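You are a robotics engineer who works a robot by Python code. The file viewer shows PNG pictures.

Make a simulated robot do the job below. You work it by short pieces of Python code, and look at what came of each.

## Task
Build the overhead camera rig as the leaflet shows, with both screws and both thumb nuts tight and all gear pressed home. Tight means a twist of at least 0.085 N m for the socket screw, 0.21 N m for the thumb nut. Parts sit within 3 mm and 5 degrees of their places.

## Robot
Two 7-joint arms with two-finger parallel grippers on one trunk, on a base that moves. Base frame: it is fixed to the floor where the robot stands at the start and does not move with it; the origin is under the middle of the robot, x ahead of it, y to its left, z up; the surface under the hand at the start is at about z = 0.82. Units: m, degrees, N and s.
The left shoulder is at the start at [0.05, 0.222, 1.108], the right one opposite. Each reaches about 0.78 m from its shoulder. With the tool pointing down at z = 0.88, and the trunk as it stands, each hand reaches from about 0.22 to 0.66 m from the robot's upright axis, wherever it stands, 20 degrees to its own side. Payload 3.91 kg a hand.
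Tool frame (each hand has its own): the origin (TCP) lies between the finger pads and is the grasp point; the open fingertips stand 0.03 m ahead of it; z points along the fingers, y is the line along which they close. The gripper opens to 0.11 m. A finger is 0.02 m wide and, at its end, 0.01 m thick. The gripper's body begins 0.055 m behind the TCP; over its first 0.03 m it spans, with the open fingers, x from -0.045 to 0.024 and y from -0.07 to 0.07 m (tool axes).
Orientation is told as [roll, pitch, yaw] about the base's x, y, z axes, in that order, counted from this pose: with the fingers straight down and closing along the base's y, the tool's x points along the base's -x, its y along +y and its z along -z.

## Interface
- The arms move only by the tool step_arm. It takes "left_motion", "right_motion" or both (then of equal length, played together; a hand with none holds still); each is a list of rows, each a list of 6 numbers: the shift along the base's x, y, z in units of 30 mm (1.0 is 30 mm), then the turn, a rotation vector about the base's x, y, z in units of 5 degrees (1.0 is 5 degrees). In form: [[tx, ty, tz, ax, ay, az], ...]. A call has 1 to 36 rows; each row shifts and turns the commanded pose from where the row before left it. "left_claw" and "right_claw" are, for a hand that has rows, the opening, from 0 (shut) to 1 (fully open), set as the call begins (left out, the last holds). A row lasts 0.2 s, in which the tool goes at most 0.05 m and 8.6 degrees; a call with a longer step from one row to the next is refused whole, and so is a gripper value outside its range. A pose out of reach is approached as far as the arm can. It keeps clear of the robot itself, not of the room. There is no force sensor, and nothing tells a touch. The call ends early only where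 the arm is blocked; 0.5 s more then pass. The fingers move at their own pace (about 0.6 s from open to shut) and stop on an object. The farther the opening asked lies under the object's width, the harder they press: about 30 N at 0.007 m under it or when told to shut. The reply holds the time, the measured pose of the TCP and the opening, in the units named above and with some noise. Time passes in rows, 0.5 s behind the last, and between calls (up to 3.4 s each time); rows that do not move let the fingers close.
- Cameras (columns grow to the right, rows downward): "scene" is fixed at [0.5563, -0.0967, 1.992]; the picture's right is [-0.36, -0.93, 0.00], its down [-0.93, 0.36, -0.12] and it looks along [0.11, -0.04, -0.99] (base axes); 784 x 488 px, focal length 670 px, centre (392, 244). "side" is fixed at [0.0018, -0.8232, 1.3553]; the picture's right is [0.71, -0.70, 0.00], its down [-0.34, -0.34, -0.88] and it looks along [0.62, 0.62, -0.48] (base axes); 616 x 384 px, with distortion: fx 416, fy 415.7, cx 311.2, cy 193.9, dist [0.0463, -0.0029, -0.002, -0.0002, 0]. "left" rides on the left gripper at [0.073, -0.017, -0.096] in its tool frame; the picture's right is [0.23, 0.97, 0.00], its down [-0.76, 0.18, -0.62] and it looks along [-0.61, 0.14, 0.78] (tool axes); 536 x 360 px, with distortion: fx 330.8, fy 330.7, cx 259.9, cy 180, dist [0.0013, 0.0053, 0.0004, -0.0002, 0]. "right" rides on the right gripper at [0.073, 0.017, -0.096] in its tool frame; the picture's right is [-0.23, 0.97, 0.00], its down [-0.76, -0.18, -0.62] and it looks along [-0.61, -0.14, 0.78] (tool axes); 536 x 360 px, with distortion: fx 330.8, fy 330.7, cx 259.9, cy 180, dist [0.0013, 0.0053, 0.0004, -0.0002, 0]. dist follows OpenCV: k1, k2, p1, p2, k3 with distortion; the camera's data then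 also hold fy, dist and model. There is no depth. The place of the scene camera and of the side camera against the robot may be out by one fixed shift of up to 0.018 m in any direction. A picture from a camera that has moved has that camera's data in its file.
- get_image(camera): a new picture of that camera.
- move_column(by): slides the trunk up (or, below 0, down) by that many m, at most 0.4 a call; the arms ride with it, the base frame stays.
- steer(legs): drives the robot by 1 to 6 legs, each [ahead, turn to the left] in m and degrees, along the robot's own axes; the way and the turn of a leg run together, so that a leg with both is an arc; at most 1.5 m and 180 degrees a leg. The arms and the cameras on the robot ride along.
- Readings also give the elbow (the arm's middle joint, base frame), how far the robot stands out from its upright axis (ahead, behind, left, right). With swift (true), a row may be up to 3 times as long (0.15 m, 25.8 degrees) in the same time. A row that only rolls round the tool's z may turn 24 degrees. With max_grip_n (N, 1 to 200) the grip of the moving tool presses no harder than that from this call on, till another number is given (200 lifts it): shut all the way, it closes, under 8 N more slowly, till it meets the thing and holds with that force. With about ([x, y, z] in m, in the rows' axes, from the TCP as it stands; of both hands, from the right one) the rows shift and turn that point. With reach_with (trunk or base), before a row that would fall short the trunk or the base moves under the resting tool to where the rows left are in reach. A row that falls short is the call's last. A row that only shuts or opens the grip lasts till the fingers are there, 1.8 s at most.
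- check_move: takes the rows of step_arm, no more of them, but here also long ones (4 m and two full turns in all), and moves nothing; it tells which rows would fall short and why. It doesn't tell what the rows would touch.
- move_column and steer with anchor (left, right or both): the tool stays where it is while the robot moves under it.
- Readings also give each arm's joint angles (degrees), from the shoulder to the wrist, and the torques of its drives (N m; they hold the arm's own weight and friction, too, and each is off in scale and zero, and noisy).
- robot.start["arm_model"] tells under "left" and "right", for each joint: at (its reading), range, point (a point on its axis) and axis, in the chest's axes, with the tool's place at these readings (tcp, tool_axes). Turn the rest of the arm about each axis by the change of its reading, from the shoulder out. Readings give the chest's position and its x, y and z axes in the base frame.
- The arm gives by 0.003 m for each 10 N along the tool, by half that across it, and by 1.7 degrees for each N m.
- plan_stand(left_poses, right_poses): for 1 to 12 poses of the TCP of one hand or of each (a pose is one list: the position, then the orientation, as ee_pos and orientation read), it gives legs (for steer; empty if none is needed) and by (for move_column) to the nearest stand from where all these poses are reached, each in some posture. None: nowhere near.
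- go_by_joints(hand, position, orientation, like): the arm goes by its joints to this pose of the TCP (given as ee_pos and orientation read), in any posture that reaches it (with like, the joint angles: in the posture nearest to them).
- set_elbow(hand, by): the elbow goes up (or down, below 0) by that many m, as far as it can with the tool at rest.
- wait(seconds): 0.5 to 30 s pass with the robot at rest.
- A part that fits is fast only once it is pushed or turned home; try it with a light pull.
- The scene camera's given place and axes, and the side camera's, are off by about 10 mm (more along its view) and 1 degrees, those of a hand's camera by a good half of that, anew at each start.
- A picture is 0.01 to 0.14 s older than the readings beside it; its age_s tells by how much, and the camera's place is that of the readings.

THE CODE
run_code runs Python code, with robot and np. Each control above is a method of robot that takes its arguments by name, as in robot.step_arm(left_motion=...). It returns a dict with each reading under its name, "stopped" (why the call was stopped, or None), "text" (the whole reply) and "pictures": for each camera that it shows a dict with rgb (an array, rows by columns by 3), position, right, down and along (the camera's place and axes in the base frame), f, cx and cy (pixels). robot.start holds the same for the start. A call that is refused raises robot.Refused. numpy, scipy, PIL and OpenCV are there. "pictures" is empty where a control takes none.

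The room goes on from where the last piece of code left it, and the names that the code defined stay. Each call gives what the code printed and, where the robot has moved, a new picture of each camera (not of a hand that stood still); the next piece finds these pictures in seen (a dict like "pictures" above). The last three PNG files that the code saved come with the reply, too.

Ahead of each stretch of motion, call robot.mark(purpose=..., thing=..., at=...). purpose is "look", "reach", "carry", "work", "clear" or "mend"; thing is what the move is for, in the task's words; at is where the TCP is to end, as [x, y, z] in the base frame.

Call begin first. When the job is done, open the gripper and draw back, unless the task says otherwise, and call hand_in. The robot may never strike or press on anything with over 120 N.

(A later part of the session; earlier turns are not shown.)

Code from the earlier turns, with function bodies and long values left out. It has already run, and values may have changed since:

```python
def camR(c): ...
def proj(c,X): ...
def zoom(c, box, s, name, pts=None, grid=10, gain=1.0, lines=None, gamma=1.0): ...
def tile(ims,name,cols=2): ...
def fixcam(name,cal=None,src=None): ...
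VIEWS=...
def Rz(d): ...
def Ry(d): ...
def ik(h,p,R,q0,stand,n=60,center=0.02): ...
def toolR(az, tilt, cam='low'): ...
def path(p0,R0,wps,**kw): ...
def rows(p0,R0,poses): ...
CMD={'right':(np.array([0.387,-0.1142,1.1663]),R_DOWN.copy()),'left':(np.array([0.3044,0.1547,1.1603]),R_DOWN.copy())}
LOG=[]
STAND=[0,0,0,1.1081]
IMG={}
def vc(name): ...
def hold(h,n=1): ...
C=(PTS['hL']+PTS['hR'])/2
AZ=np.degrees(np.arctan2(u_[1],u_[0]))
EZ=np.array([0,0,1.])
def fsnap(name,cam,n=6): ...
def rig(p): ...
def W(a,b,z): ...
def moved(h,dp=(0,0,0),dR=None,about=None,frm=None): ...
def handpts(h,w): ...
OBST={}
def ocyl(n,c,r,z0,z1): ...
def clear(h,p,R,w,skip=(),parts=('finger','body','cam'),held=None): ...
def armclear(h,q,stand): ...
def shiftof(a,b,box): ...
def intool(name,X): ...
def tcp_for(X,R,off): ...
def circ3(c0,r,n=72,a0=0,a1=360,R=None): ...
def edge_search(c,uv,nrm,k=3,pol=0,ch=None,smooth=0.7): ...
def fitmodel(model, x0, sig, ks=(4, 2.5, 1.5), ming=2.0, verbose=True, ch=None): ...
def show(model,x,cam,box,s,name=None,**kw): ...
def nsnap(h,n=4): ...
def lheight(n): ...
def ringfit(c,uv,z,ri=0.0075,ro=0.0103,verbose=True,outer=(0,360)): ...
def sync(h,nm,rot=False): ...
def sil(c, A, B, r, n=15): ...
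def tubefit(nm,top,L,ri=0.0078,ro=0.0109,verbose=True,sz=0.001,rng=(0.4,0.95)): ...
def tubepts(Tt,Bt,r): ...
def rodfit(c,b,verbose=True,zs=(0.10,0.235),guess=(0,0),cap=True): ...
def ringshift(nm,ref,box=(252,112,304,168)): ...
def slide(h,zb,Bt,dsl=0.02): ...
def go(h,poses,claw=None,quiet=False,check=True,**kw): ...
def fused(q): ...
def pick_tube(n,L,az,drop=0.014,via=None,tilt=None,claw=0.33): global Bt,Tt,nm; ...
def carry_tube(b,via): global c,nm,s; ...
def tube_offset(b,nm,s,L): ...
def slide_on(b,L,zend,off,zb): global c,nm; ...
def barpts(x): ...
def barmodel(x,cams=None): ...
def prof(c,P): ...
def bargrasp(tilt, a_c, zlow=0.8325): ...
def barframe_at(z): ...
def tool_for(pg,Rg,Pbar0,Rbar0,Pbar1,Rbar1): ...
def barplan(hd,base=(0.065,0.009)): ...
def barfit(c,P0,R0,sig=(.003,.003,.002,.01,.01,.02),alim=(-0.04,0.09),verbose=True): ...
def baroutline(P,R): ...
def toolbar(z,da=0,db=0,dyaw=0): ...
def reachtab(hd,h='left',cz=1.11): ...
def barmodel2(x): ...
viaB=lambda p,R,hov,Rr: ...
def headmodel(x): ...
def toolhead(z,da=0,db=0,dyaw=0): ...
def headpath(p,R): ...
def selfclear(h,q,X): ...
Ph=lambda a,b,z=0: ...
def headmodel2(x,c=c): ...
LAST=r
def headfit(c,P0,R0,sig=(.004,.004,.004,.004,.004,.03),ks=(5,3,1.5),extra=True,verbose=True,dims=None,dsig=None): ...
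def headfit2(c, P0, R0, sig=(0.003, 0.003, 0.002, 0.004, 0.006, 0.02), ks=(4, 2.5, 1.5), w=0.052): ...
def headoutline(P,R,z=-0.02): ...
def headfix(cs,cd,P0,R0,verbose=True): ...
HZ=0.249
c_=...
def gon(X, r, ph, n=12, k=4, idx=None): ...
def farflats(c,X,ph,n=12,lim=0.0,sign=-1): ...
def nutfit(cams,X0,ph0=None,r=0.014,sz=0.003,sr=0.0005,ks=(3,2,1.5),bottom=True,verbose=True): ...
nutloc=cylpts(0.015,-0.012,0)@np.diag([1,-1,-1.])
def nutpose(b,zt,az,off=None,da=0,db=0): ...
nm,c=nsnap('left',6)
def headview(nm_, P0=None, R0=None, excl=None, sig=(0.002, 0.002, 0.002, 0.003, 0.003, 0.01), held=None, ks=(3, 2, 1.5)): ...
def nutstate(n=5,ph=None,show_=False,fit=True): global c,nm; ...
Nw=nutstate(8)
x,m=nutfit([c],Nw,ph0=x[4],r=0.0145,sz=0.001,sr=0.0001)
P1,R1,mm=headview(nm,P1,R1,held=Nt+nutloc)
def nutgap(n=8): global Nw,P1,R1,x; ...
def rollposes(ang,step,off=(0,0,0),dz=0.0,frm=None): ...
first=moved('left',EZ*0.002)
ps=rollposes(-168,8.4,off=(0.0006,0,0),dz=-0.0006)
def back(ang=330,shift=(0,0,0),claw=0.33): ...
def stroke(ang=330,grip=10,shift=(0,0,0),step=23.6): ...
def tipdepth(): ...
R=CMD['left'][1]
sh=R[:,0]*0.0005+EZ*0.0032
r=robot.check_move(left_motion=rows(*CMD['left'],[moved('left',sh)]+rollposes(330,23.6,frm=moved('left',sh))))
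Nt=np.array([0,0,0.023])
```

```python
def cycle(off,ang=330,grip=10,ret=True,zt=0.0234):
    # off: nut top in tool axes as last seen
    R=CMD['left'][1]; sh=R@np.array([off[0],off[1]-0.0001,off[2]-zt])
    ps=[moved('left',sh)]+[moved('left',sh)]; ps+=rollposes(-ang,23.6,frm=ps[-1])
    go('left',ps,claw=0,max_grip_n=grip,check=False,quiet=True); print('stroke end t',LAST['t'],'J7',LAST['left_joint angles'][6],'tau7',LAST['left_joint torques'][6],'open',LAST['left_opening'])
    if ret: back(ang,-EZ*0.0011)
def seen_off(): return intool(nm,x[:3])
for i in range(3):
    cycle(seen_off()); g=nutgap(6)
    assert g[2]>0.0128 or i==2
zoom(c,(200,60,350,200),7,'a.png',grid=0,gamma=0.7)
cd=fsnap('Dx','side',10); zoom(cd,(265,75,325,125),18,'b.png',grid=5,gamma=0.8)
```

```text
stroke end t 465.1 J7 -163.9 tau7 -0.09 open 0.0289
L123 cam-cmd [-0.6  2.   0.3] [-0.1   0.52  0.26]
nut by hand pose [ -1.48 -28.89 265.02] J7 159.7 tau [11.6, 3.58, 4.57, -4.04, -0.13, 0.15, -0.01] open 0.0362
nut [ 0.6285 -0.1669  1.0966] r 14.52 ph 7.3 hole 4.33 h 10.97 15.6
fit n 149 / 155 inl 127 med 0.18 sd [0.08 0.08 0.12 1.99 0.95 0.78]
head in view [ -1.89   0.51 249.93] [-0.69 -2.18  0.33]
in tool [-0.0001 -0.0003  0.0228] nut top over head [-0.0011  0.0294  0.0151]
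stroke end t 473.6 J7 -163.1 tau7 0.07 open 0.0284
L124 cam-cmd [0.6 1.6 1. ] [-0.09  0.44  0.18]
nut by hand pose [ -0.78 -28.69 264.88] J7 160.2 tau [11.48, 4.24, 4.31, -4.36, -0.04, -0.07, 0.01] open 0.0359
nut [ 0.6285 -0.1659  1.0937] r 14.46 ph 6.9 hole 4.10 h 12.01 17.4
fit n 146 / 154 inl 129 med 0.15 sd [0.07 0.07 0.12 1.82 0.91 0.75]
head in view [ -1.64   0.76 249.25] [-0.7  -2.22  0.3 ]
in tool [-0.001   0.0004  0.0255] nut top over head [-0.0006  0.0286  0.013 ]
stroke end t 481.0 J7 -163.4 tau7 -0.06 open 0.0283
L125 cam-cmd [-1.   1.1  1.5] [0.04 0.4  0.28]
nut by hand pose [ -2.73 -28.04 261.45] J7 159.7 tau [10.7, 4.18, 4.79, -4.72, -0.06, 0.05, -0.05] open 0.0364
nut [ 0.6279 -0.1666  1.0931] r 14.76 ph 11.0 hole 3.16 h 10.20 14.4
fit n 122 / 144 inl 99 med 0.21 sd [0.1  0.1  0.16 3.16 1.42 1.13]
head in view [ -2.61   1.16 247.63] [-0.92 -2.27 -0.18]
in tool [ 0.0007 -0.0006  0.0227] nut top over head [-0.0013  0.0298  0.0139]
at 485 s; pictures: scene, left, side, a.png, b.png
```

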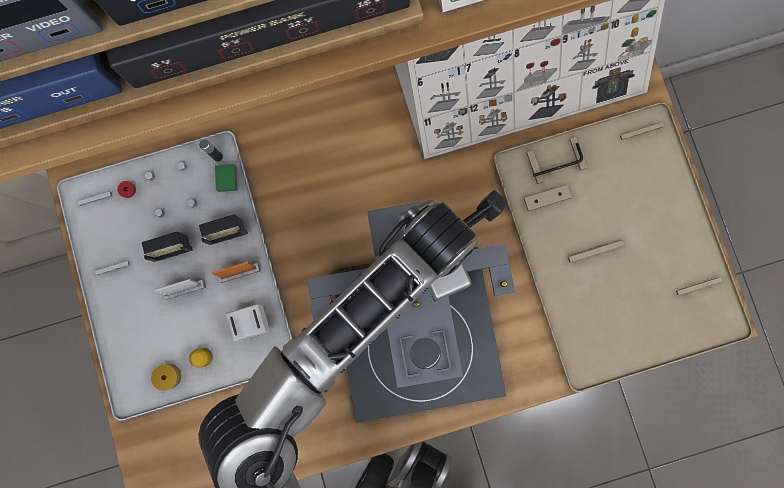

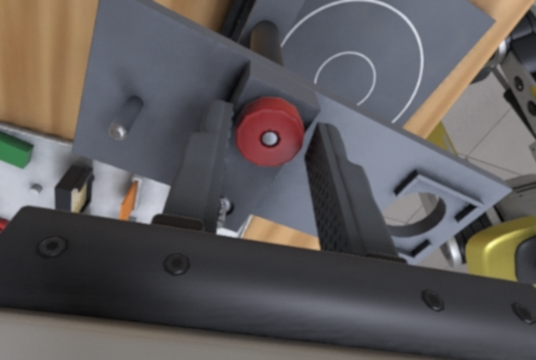

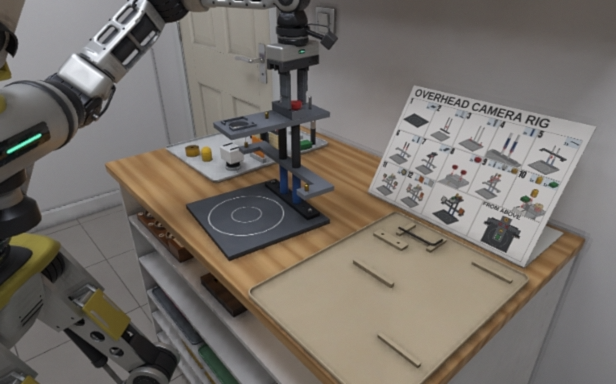

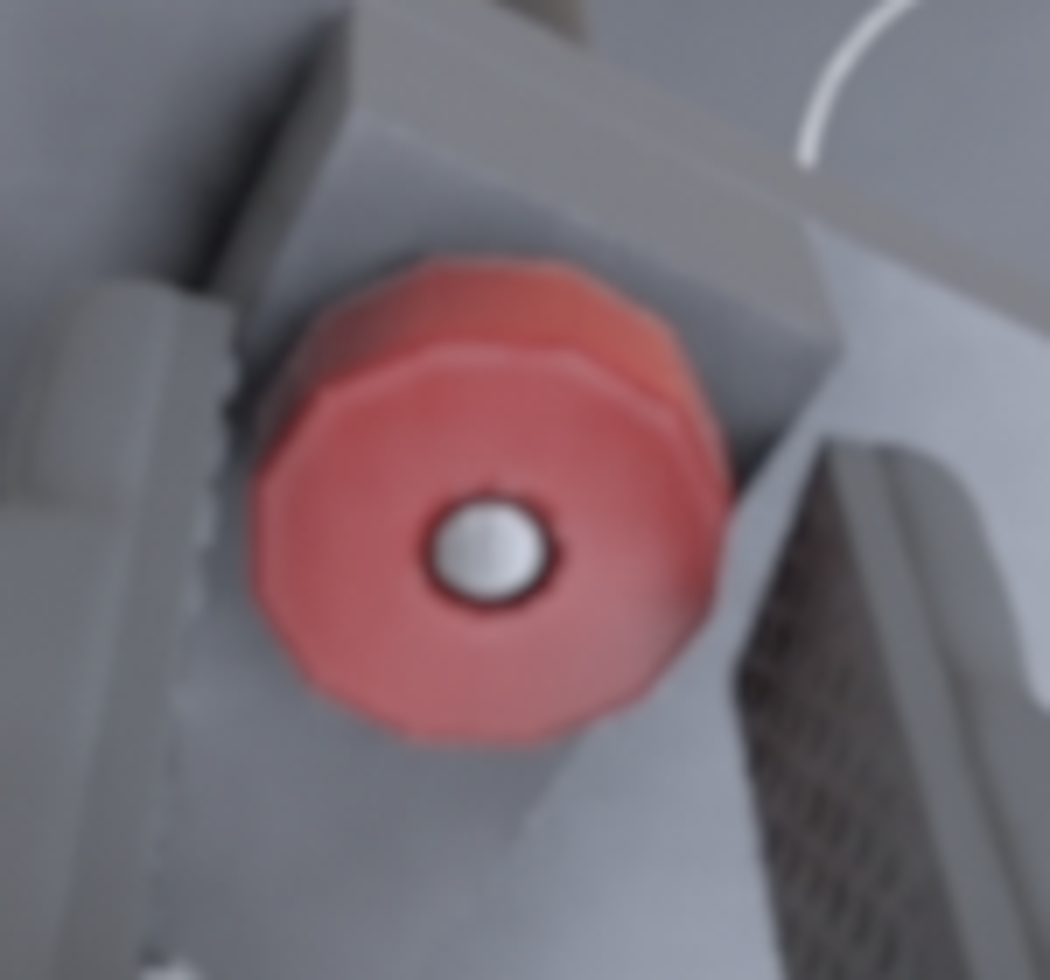

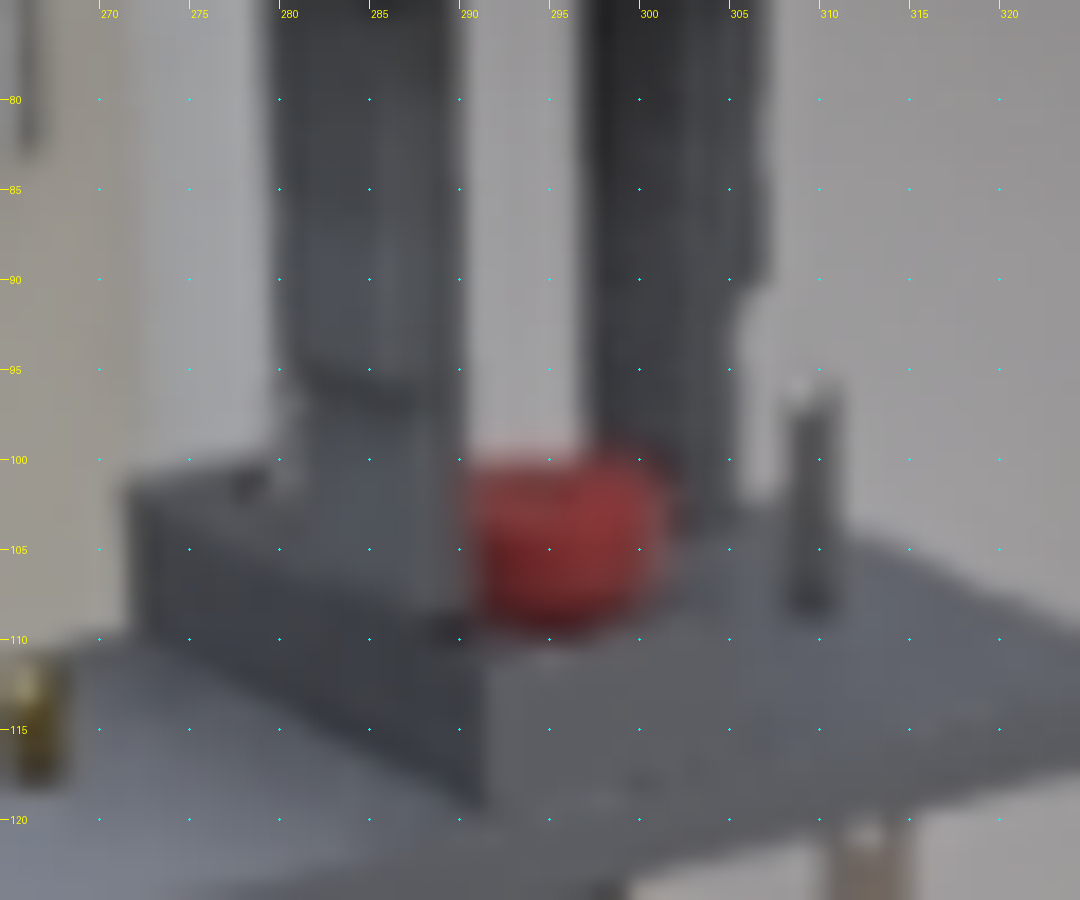

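```python
def nutfit2(c_,X0,sz=0.002,verbose=True):
    best=None
    for ph in np.radians(np.arange(0,30,6)):
        far=farflats(c_,np.array(X0),ph,lim=-0.3); near=farflats(c_,np.array(X0),ph,lim=0.4,sign=1)
        m=lambda x:[(c_,e,0) for e in gon(x[:3],0.0145,x[3],idx=far,k=5)]+[(c_,e,0) for e in gon(x[:3]-EZ*0.0104,0.0145,x[3],idx=near,k=5)]
        x=fitmodel(m,[*X0,ph],[.003,.003,sz,.2],ks=(3.5,2,1.5),ming=1.0,verbose=False); e=0
        for cam,P,pol in m(x):
            uv=proj(cam,P); t=np.gradient(uv,axis=0); t/=np.linalg.norm(t,axis=1,keepdims=True); off,g=edge_search(cam,uv,np.c_[t[:,1],-t[:,0]],1.5,0); e+=np.minimum(np.abs(off),0.6).mean()
        e/=len(m(x))
        if best is None or e<best[0]: best=(e,x,m)
    e,x,m=best
    if verbose: print('nut',rig(x[:3]),'ph %.1f'%(np.degrees(x[3])%30),round(e,2))
    return x,m
def nutgap(n=6,snapit=True,nm_=None):
    global x,P1,R1,Nw,mmH,mN
    if snapit: Nw=nutstate(n)
    n_=nm_ or nm; V=VIEWS[n_]; x,mN=nutfit2(vc(n_),V['p']+V['R']@Nt); best=None
    P1,R1,mmH=headview(n_,W(-0.0012,0,HZ),Rz(AZ+180)@Ry(1.2),held=intool(n_,x[:3])+nutloc,sig=(.002,.002,.002,.01,.03,.01),ks=(7,4,2,1.5))
    g=(x[:3]-P1)@R1; print('in tool',intool(n_,x[:3]),'nut top over head',g,'hand az',np.degrees(np.arctan2(V['R'][1,0],V['R'][0,0]))%30); return g
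for n_ in('L122','L123','L124','L125'): g=nutgap(snapit=False,nm_=n_)
im=show(*mmH,(60,0,536,260),3.2,None,grid=0,gamma=0.7); im.save('a.png')
```

```text
nut [ -1.   -29.75 267.25] ph 29.4 0.17
fit n 149 / 155 inl 130 med 0.16 sd [0.07 0.07 0.13 2.45 1.   0.74]
head in view [ -2.01   0.06 250.01] [-0.7  -2.21  0.28]
in tool [-0.0007  0.0005  0.0225] nut top over head [-0.0016  0.0299  0.0171] hand az 1.8922590630883178
nut [ -0.86 -29.37 266.17] ph 7.2 0.15
fit n 145 / 150 inl 127 med 0.19 sd [0.08 0.08 0.14 2.51 1.06 0.85]
head in view [ -1.9    0.53 249.95] [-0.77 -2.18  0.34]
in tool [ 0.0006 -0.0005  0.0218] nut top over head [-0.0015  0.03    0.016 ] hand az 2.2313005401954342
nut [ -0.68 -29.06 264.14] ph 5.8 0.19
fit n 138 / 147 inl 122 med 0.13 sd [0.08 0.08 0.13 2.25 0.97 0.79]
head in view [ -1.67   0.77 249.31] [-0.73 -2.24  0.3 ]
in tool [ 0.0004 -0.      0.0237] nut top over head [-0.0014  0.0299  0.0147] hand az 2.2004527998427363
nut [ -1.57 -29.25 263.25] ph 12.6 0.18
fit n 132 / 141 inl 112 med 0.13 sd [0.11 0.08 0.16 2.58 1.21 0.94]
head in view [ -1.96   0.31 249.49] [-0.31 -0.75  0.19]
in tool [ 0.0015 -0.0008  0.0212] nut top over head [-0.0005  0.0296  0.0137] hand az 2.2770256869119265
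at 485 s; pictures: a.png
```

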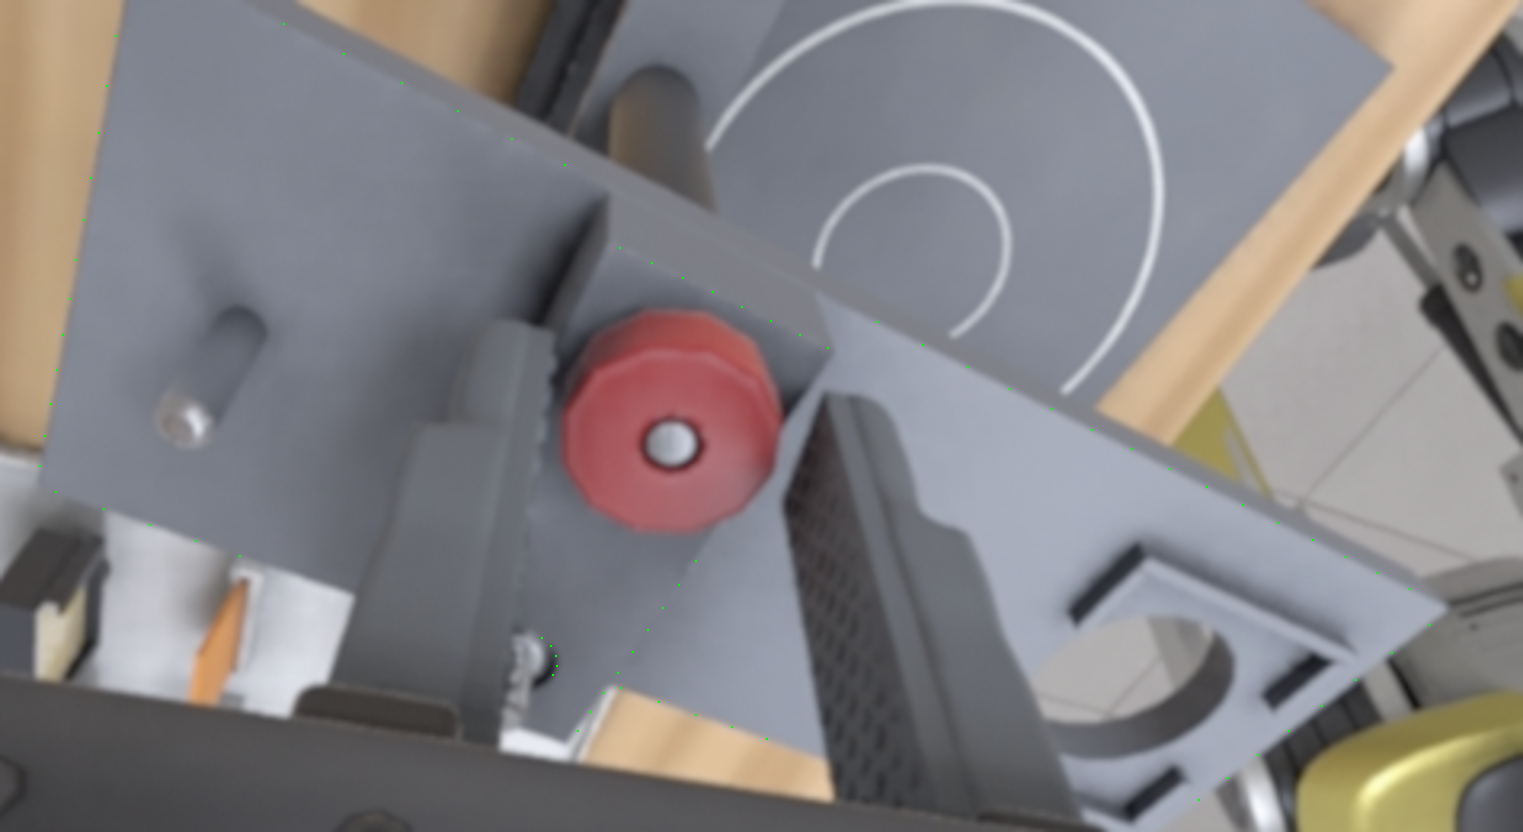

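```python
def tau7(n=6):
    v=[]
    for i in range(n):
        r=robot.get_image(camera='left'); 
        if 'left_joint torques' in r: v.append(r['left_joint torques'][6])
    return v
print(tau7(4), [ (l[2]['left_joint angles'][6],l[2]['left_joint torques'][6]) for l in LOG[-14:]])
off=seen_off(); R=CMD['left'][1]; sh=R@np.array([off[0]*0.8,off[1],off[2]-0.0230])
d=((np.degrees(x[3])-np.degrees(np.arctan2(VIEWS[nm]['R'][1,0],VIEWS[nm]['R'][0,0])))%30)-30; print(d,sh)
ps=path(*CMD['left'],[moved('left',sh,Rz(d))],da=8)
go('left',ps,quiet=True)
go('left',hold('left'),claw=0,max_grip_n=22)
def tighten(steps,lim=0.40):
    out=[]
    for a in steps:
        go('left',rollposes(-a,10),check=False,quiet=True); t_=LAST['left_joint torques'][6]; out.append((a,LAST['left_joint angles'][6],t_,LAST['left_opening'])); print(out[-1])
        if abs(t_)>lim: break
    return out
tighten([40,25,20,20,15,15,15,15])
g=nutgap()
```

```text
[] [(157.7, -0.02), (158.8, -0.03), (158.9, 0.01), (158.9, -0.03), (158.9, 0.0), (3.6, -0.05), (-163.4, -0.08), (160.3, 0.01), (-163.9, -0.09), (159.7, -0.01), (-163.1, 0.07), (160.2, 0.01), (-163.4, -0.06), (159.7, -0.05)]
-19.637166664378256 [ 0.0009 -0.0011  0.0018]
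t=486.9 left cmd [ 0.6289 -0.1677  1.1168] meas-cmd [-0.1 -0.6  1.6] [-0.03  0.37  0.14] fk-cmd [-0.1  0.3  0.8] [0.06 0.35 0.15] open 0.029
   q [-39.  141.5  40.1  72.8 129.3 -91.  140.7] tau [11.44, 4.1, 4.78, -4.23, -0.09, 0.04, -0.07] chest z 1.1122 stopped: None
(40, 102.1, -0.1, 0.029)
(25, 78.6, -0.09, 0.029)
(20, 59.1, -0.09, 0.029)
(20, 39.9, -0.17, 0.029)
(15, 25.3, -0.18, 0.029)
(15, 11.1, -0.18, 0.0291)
(15, -4.2, 0.17, 0.0284)
(15, -18.1, -0.24, 0.0279)
L126 cam-cmd [-0.2  1.2  0.9] [-0.   -0.25  0.22]
nut by hand pose [ -1.15 -29.53 263.59] J7 -18.1 tau [11.23, 3.17, 5.25, -2.99, -0.4, -0.02, -0.24] open 0.0279
nut [ -0.55 -30.93 261.33] ph 19.0 0.26
fit n 89 / 91 inl 85 med 0.08 sd [0.07 0.09 0.23 2.48 1.56 1.25]
head in view [ -0.52  -0.29 248.65] [ 0.01 -0.04  0.14]
in tool [-0.0015  0.0004  0.0253] nut top over head [0.0001 0.0306 0.0127] hand az 27.599134400004075
at 494 s; pictures: scene, left, side
```

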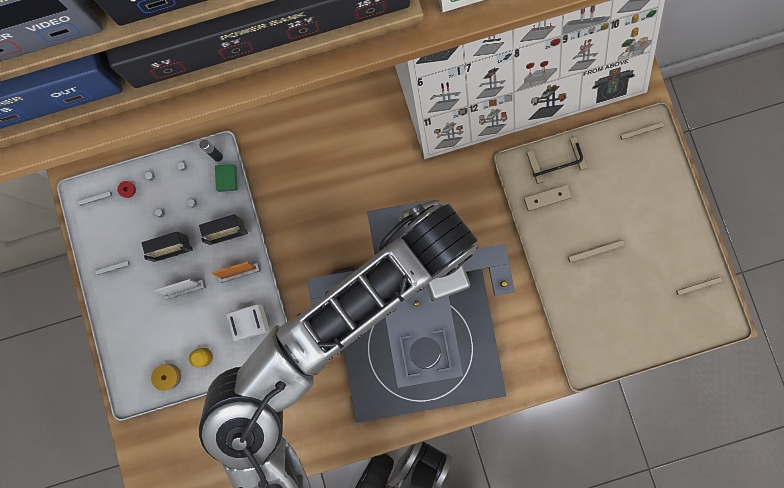

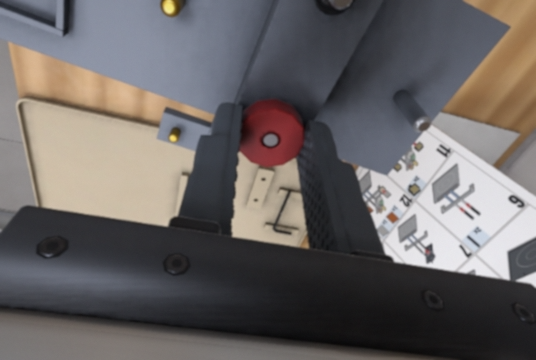

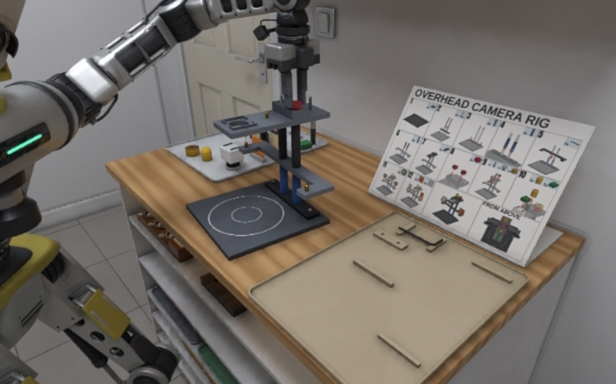

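```python
nm,c=nsnap('left',16)
def redch(cam):
    a=cam['fl']; return (a[:,:,0]-0.5*(a[:,:,1]+a[:,:,2]))*2
V=VIEWS[nm]
def nutfit3(n_,X0,sz=0.001):
    c_=vc(n_); best=[]
    for ph in np.radians(np.arange(0,30,5)):
        far=farflats(c_,np.array(X0),ph,lim=-0.3); near=farflats(c_,np.array(X0),ph,lim=0.4,sign=1)
        m=lambda x:[(c_,e,0) for e in gon(x[:3],0.0145,x[3],idx=far,k=6)]+[(c_,e,0) for e in gon(x[:3]-EZ*0.0104,0.0145,x[3],idx=near,k=6)]
        x=fitmodel(m,[*X0,ph],[.003,.003,sz,.2],ks=(3.5,2,1.5),ming=1.0,verbose=False,ch=redch); e=0
        for cam,P,pol in m(x):
            uv=proj(cam,P); t=np.gradient(uv,axis=0); t/=np.linalg.norm(t,axis=1,keepdims=True); off,g=edge_search(cam,uv,np.c_[t[:,1],-t[:,0]],1.5,0,ch=redch(cam)); e+=np.minimum(np.abs(off),0.6).mean()
        best.append((e/len(m(x)),x,m))
    best.sort(key=lambda b:b[0]); e,x,m=best[0]; V=VIEWS[n_]; ha=np.degrees(np.arctan2(V['R'][1,0],V['R'][0,0]))
    print('nut',rig(x[:3]),'in tool',intool(n_,x[:3]),'ph %.1f lag %.1f'%(np.degrees(x[3])%30,(np.degrees(x[3])-ha)%30),[(round(b[0],2),round(np.degrees(b[1][3])%30,1)) for b in best]); return x,m
x,m=nutfit3(nm,V['p']+V['R']@[0,0,0.0235])
show(m,x,c,(215,85,330,185),10,'a.png',grid=0,gamma=0.5)
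```

```text
L127 cam-cmd [-0.2  1.2  0.9] [-0.   -0.25  0.22]
nut [ -0.48 -30.85 261.35] in tool [-0.0014  0.0004  0.0252] ph 18.0 lag 20.4 [(np.float64(0.23), np.float64(18.0)), (np.float64(0.25), np.float64(17.7)), (np.float64(0.26), np.float64(17.8)), (np.float64(0.26), np.float64(17.8)), (np.float64(0.26), np.float64(18.2)), (np.float64(0.32), np.float64(15.0))]
Traceback (most recent call last):
  File "code143", line 18, in <module>
    show(m,x,c,(215,85,330,185),10,'a.png',grid=0,gamma=0.5)
    ~~~~^^^^^^^^^^^^^^^^^^^^^^^^^^^^^^^^^^^^^^^^^^^^^^^^^^^^
  File "code38", line 33, in show
    pts=np.vstack([proj(c_,P)[::2] for c_,P,_ in model(x) if c_ is cam]); im=zoom(cam,box,s,None,**kw); d=ImageDraw.Draw(im)
ValueError: need at least one array to concatenate
at 494 s; pictures: none, as the robot has not moved
```

```python
c=m(x)[0][0]
im1=show(m,x,c,(215,85,330,185),7,None,grid=0,gamma=0.5)
c0=vc('L121'); im2=zoom(c0,(215,85,330,185),7,None,grid=0,gamma=0.5)
tile([im1,im2],'a.png')
cs=fsnap('Sx','scene',8); print(shiftof(IMG['Sref5'],IMG['Sx'],(440,340,510,410)),shiftof(IMG['Sref5'],IMG['Sx'],(480,240,520,300)))
```

```text
[-0.0065  0.0332] [-0.1085  0.0888]
at 494 s; pictures: a.png
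```

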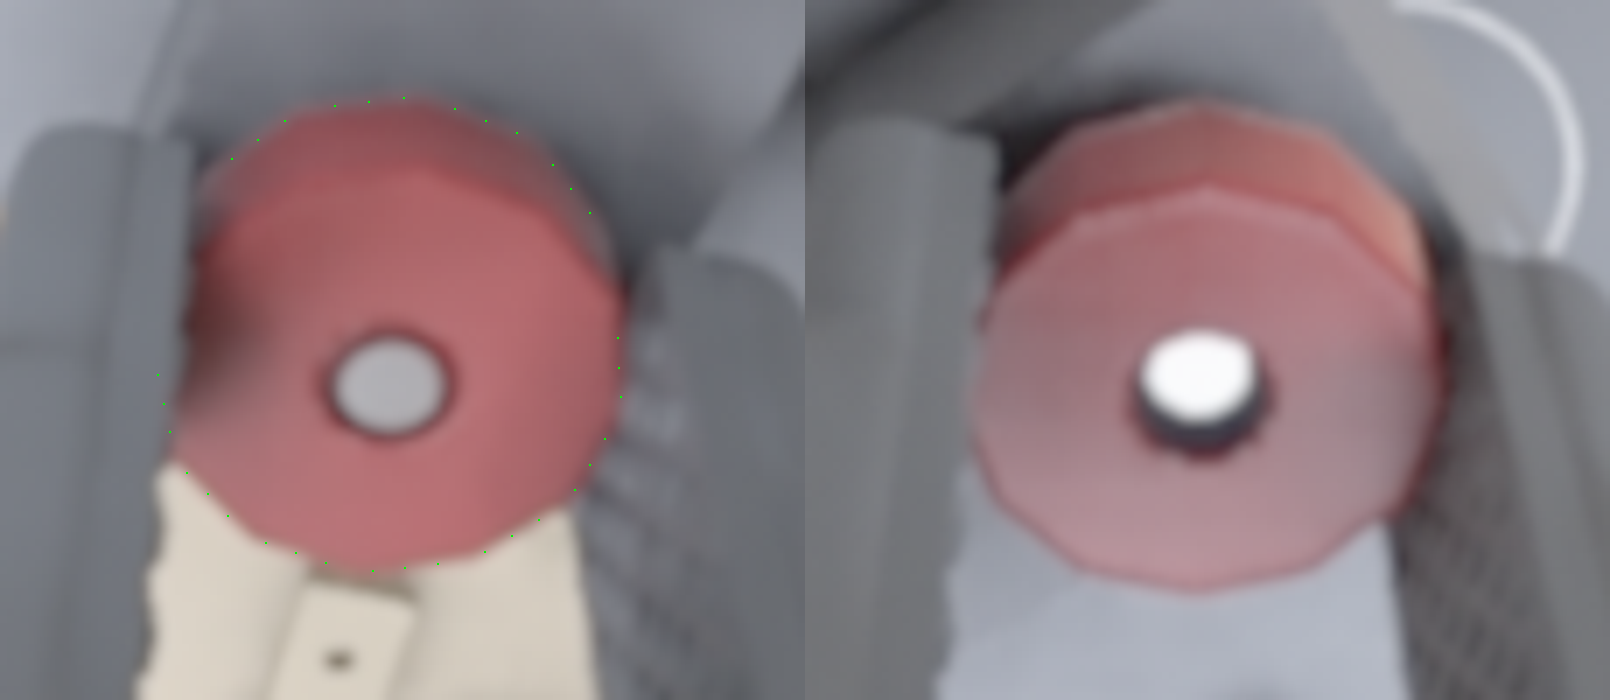

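```python
off=intool(nm,x[:3]); R=CMD['left'][1]; V=VIEWS[nm]
sh=R@np.array([-0.0008,0,0])-EZ*0.0036
ps=hold('left')+path(*CMD['left'],[moved('left',sh,Rz(-9.6))],da=5)
go('left',ps,claw=0.32,quiet=True)
nm,c=nsnap('left',6); V=VIEWS[nm]; x,m=nutfit3(nm,V['p']+V['R']@[0,0,0.021])
off=intool(nm,x[:3]); assert 0.0185<off[2]<0.023
go('left',[moved('left',CMD['left'][1]@[off[0]*0.7,off[1]*0.7,0])]*2,claw=0,max_grip_n=200)
tighten([5,5,5,5,5,5],lim=0.42)
nm,c=nsnap('left',6); V=VIEWS[nm]; x,m=nutfit3(nm,V['p']+V['R']@[0,0,0.021])
```

```text
L128 cam-cmd [ 0.2 -0.5  1.6] [-0.08 -0.26  0.11]
nut [ -0.55 -30.89 261.7 ] in tool [0.     0.     0.0215] ph 19.2 lag 1.4 [(np.float64(0.22), np.float64(19.2)), (np.float64(0.24), np.float64(18.7)), (np.float64(0.26), np.float64(20.3)), (np.float64(0.27), np.float64(18.4)), (np.float64(0.27), np.float64(18.8)), (np.float64(0.35), np.float64(11.5))]
t=495.9 left cmd [ 0.6289 -0.1685  1.1132] meas-cmd [-0.6 -0.4  1. ] [-0.14 -0.25  0.04] fk-cmd [-0.3  0.7  1.2] [-0.1  -0.27  0.09] open 0.0283
   q [-48.7 135.   59.6  73.9 116.2 -98.3 -28.1] tau [11.16, 2.88, 4.96, -3.81, -0.62, -0.14, 0.0] chest z 1.1126 stopped: None
(5, -32.7, -0.25, 0.0283)
(5, -37.4, -0.28, 0.0283)
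(5, -42.6, -0.29, 0.0283)
(5, -47.6, -0.27, 0.0283)
(5, -52.4, -0.32, 0.0283)
(5, -57.3, -0.3, 0.0283)
L129 cam-cmd [-1.1  1.1  2.2] [-0.11 -0.09  0.44]
nut [ -0.79 -30.42 262.68] in tool [-0.0001  0.0005  0.0207] ph 19.9 lag 1.7 [(np.float64(0.3), np.float64(19.9)), (np.float64(0.3), np.float64(20.0)), (np.float64(0.3), np.float64(19.3)), (np.float64(0.31), np.float64(19.8)), (np.float64(0.32), np.float64(19.2)), (np.float64(0.42), np.float64(6.7))]
at 499 s; pictures: scene, left, side
```

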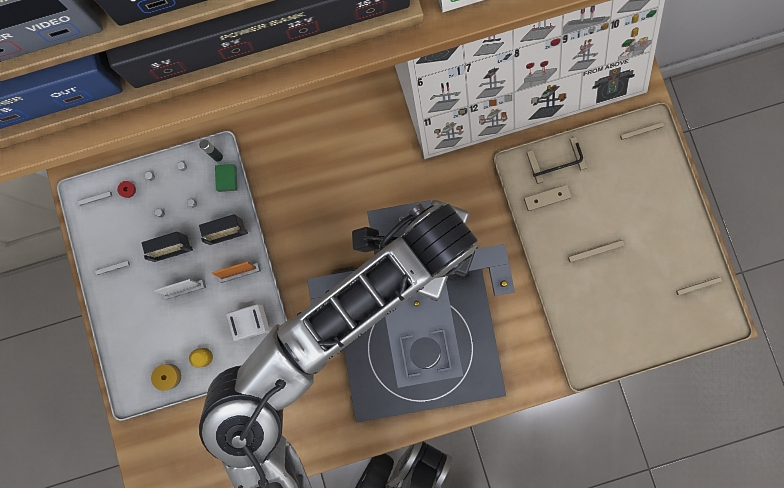

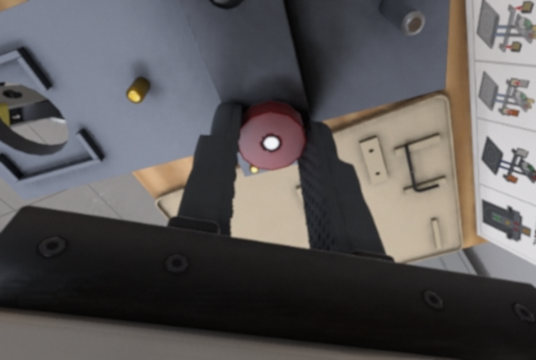

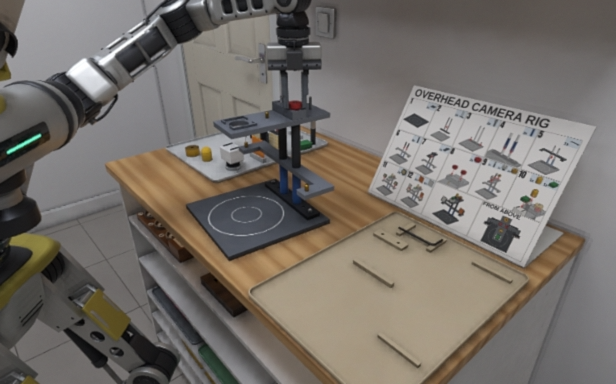

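```python
o=tighten([15,15,12,10],lim=0.385)
nm,c=nsnap('left',6); V=VIEWS[nm]; x,m=nutfit3(nm,V['p']+V['R']@[0,0,0.021])
cs=fsnap('Sx','scene',8); print(shiftof(IMG['Sref5'],IMG['Sx'],(440,340,510,410)))
```

```text
(15, -72.4, -0.34, 0.0283)
(15, -86.9, -0.38, 0.0283)
(12, -99.5, -0.24, 0.0289)
(10, -110.2, -0.08, 0.0281)
L130 cam-cmd [-0.6  1.4 -0.1] [-0.22 -0.06 -0.19]
nut [ -1.12 -30.56 261.89] in tool [-0.0004  0.0004  0.0203] ph 19.4 lag 23.8 [(np.float64(0.2), np.float64(19.4)), (np.float64(0.21), np.float64(20.1)), (np.float64(0.22), np.float64(19.6)), (np.float64(0.24), np.float64(19.1)), (np.float64(0.24), np.float64(19.1)), (np.float64(0.37), np.float64(11.0))]
[-0.0041  0.0173]
at 502 s; pictures: scene, left, side
```

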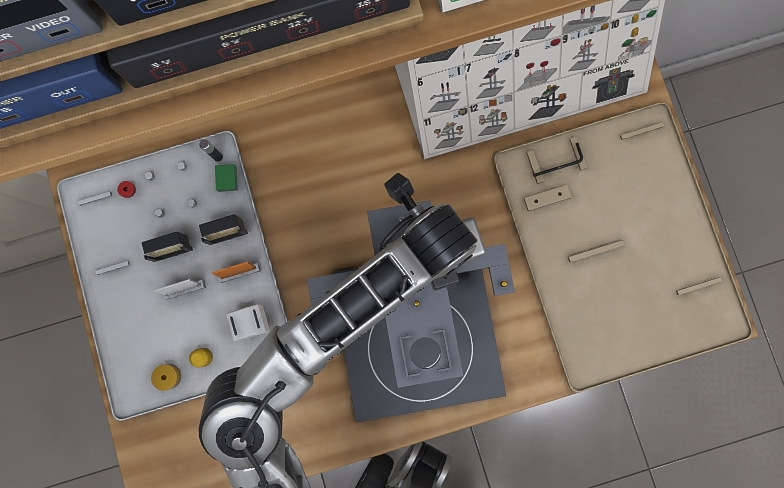

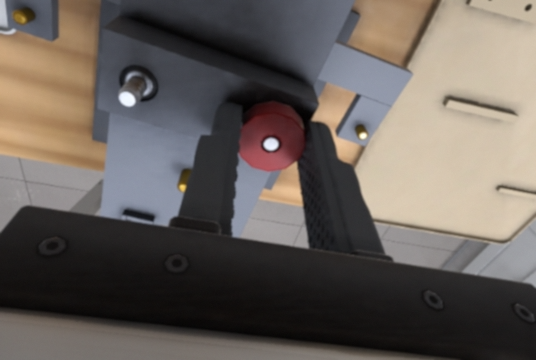

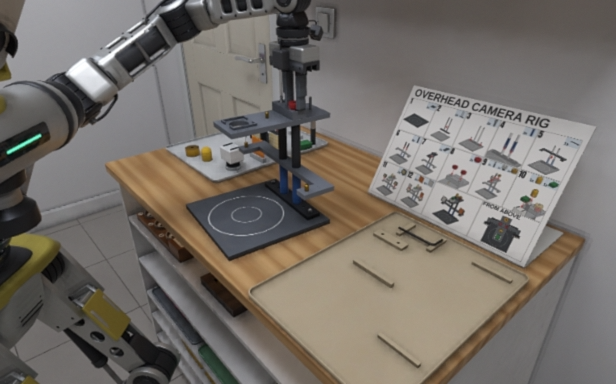

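```python
ocyl('nutR',W(0,-0.03,0),0.015,C[2]+HZ,C[2]+HZ+0.0135)
X2=np.array([0.9633,0.2692,0.8365])
def nut2grasp(az,tilt,X=X2,deep=0.0110,ahead=0.001):
    R=toolR(az,tilt,'up'); a=np.array([np.cos(np.radians(az)),np.sin(np.radians(az)),0])
    return tcp_for(X-EZ*deep+a*ahead,R,[-0.01,0,0.03]),R
q0=np.array([93,79.8,-111.1,44.4,68.5,-36.3,-132.8])
for tilt in(32,36,40,44,48):
    o=[]
    for az in(-23,-8,7,22,37):
        p,R=nut2grasp(az,tilt); q,e=ik('left',p,R,q0,STAND,n=80); cl=clear('left',p,R,0.038,skip=('nut2','trayL','table'))
        o.append((az,int(q[3]),int(q[6]),round(e*1000),round(cl[0]*1000),cl[2],round(armclear('left',q,STAND)[0]*1000)))
    print(tilt,o)
```

```text
32 [(-23, 54, -171, 104, 7, 'lamp1', 66), (-8, 41, -171, 60, 18, 'lamp1', 72), (7, 21, -171, 28, 23, 'lamp1', 75), (22, 20, -152, 32, 19, 'lamp1', 66), (37, 18, -134, 46, 9, 'lamp1', 58)]
36 [(-23, 55, -171, 98, 0, 'lamp1', 58), (-8, 42, -171, 53, 10, 'lamp1', 66), (7, 22, -171, 18, 15, 'lamp1', 67), (22, 20, -150, 21, 11, 'lamp1', 61), (37, 18, -130, 35, 2, 'lamp1', 54)]
40 [(-23, 56, -171, 93, -6, 'lamp1', 50), (-8, 43, -171, 45, 3, 'lamp1', 59), (7, 23, -171, 9, 6, 'lamp1', 58), (22, 3, -160, 6, 4, 'lamp1', 57), (37, 18, -125, 24, -2, 'lamp1', 50)]
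44 [(-23, 57, -171, 88, -9, 'lamp1', 41), (-8, 45, -171, 39, -4, 'lamp1', 49), (7, 24, -170, 0, 0, 'lamp1', 49), (22, 22, -141, 0, -2, 'lamp1', 49), (37, 18, -120, 13, -7, 'lamp1', 45)]
48 [(-23, 55, -171, 84, -14, 'lamp1', 27), (-8, 45, -171, 35, -9, 'lamp1', 38), (7, 33, -158, 0, -6, 'lamp1', 39), (22, 32, -124, 0, -8, 'lamp1', 38), (37, 7, -123, 1, -12, 'lamp1', 39)]
at 502 s; pictures: none, as the robot has not moved
```

```python
cd=fsnap('Dx','side',10); V=VIEWS[nm]
def handlines(p,R):
    L=[]
    def box(lo,hi):
        cs_=np.array([[x,y,z] for x in(lo[0],hi[0]) for y in(lo[1],hi[1]) for z in(lo[2],hi[2])])
        return [p+cs_[list(e)]@R.T for e in((0,1,3,2,0),(4,5,7,6,4),(0,4),(1,5),(2,6),(3,7))]
    L+=box([-.045,-.07,-.112],[.024,.07,-.055])
    for r,z in((0.04,-0.11),(0.04,-0.16),(0.05,-0.16),(0.05,-0.23)): L.append(p+(circ3([0,0,z],r,30,0,359))@R.T)
    return L
ims=[zoom(cd,(235,0,350,115),6,None,grid=0,gamma=0.6,lines=[proj(cd,l) for l in handlines(V['p'],V['R'])])]
c5=fixcam('side',src=IMG['d100']); pp,RR=VIEWS['L79']['p'],VIEWS['L79']['R']
ims.append(zoom(c5,(175,70,300,185),6,None,grid=0,gamma=0.6,lines=[proj(c5,l) for l in handlines(pp,RR)]))
ims.append(zoom(cd,(235,0,350,115),6,None,grid=0,gamma=0.6)); ims.append(zoom(c5,(175,70,300,185),6,None,grid=0,gamma=0.6))
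tile(ims,'a.png')
for tilt,az in((40,7),(44,7),(44,14)):
    p,R=nut2grasp(az,tilt); H=handpts('left',0.038)['body']; d=OBST['lamp1'](p+H@R.T); i=d.argmin(); print(H[i],p+R@H[i],d[i])
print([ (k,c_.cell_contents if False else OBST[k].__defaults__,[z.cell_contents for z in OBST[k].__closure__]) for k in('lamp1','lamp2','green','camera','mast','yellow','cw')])
```

```text
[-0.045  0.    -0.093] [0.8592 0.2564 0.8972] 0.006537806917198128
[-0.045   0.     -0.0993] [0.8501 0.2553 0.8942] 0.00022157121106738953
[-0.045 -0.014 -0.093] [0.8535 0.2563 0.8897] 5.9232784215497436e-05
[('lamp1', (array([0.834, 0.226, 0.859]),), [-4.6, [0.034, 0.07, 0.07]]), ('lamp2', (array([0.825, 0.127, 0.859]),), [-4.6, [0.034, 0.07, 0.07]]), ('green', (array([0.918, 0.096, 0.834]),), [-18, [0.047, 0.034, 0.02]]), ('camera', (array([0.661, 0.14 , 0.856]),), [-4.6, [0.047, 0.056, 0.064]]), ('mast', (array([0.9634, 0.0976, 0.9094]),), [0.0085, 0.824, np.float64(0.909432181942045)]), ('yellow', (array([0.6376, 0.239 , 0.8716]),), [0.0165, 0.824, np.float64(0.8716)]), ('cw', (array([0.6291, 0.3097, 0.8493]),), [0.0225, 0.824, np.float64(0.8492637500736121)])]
at 502 s; pictures: a.png
```

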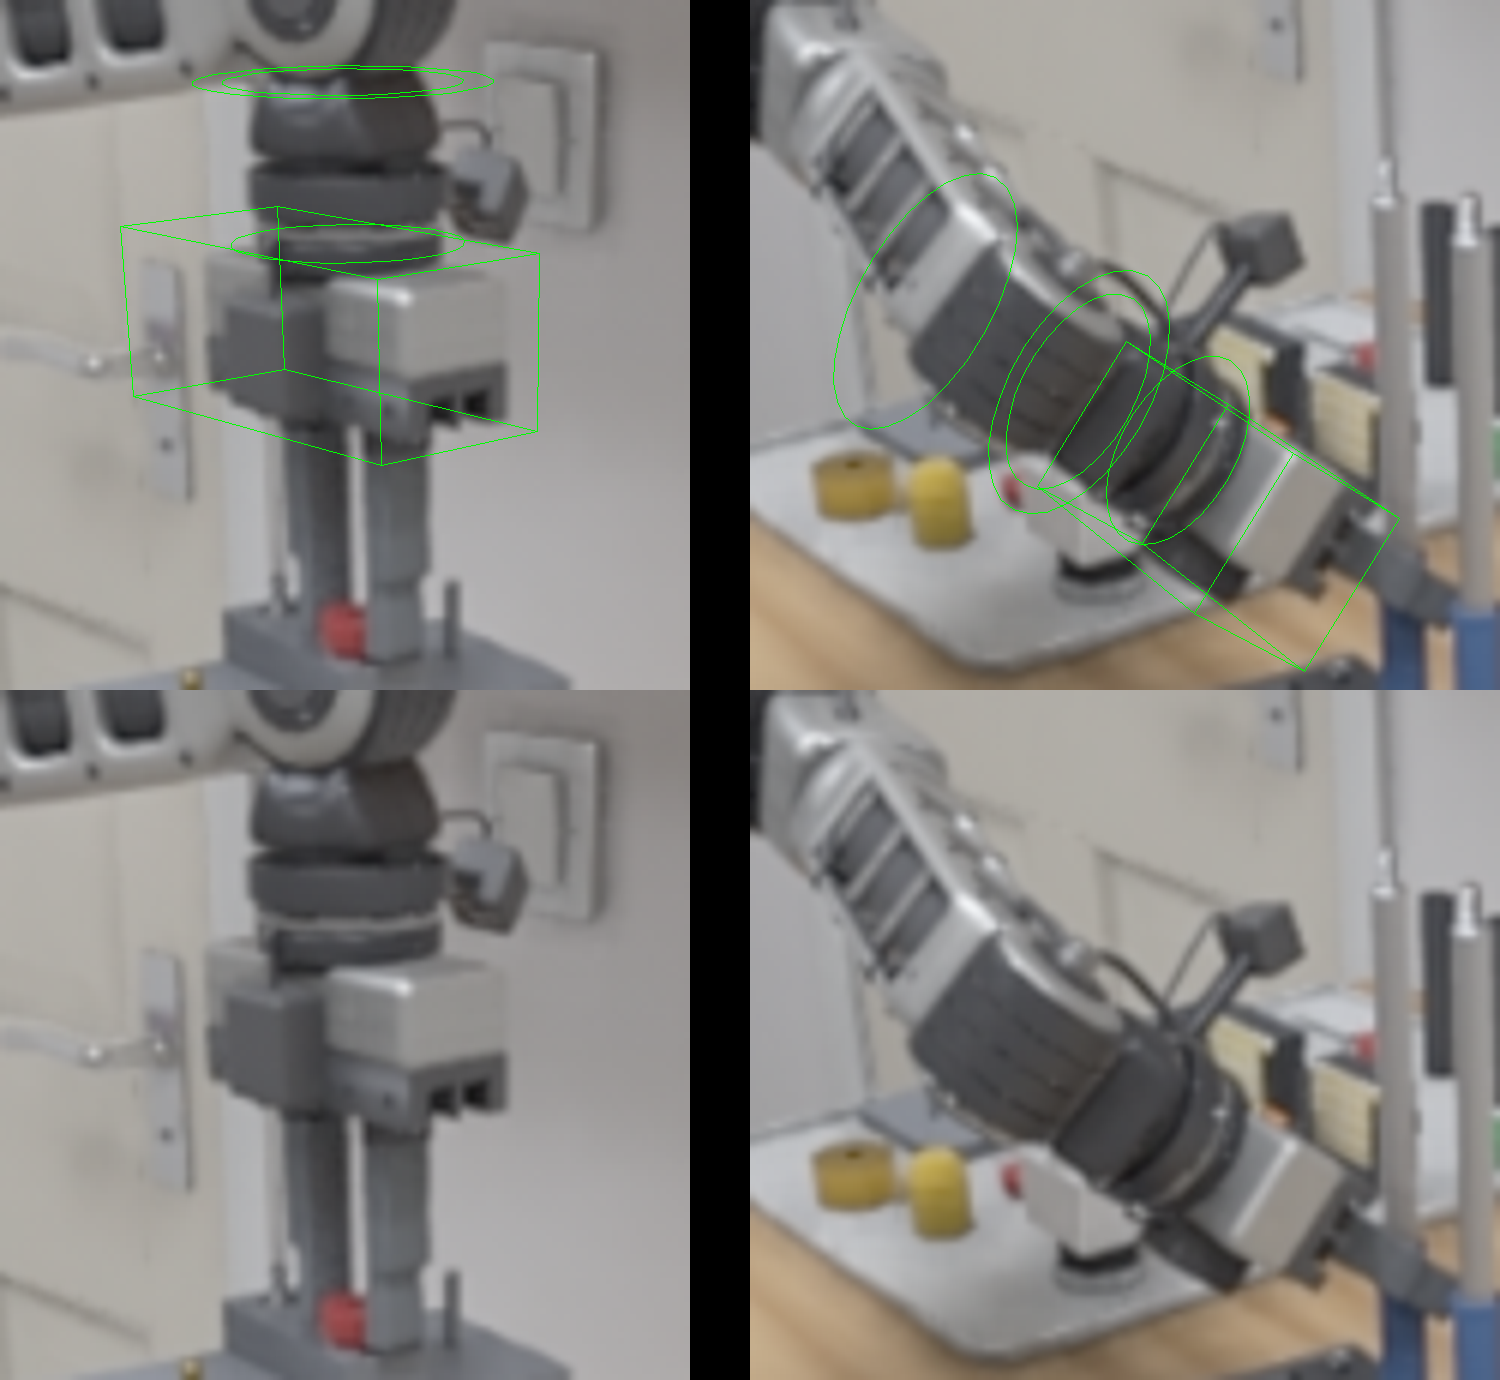

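```python
cs=fsnap('Sx','scene',16)
zoom(cs,(135,205,265,305),11,'a.png',grid=5,gamma=0.55)
o=[]
for tgt in(np.array([0.834,0.226,0.87]),np.array([0.825,0.127,0.87])):
    o=[]
    for k in IMG:
        if k in VIEWS and 'p' in VIEWS[k]:
            c_=vc(k); d=(tgt-c_['position'])@camR(c_); uv=proj(c_,tgt)[0]
            if d[2]>0 and 10<uv[0]<526 and 10<uv[1]<205: o.append((round(float(d[2]),2),k,uv.astype(int).tolist()))
    print(sorted(o)[:12])
tile([zoom(vc(k),b,s_,None,grid=0,gamma=0.55) for k,b,s_ in(('L89',(120,0,320,140),3.6),('L115',(40,140,180,230),5.1),('L92',(0,20,120,160),4),('L98',(0,20,120,160),4))],'b.png')
```

```text
[(0.27, 'L73', [156, 111])]
[(0.28, 'L73', [273, 146]), (0.28, 'L89', [259, 18]), (0.39, 'L78', [21, 58]), (0.41, 'L100', [30, 67]), (0.41, 'L77', [28, 65]), (0.43, 'L76', [36, 71]), (0.43, 'L99', [36, 73]), (0.45, 'L98', [44, 82]), (0.46, 'L125', [71, 194]), (0.47, 'L116', [77, 192]), (0.47, 'L117', [77, 193]), (0.47, 'L118', [76, 194])]
at 502 s; pictures: a.png, b.png
```

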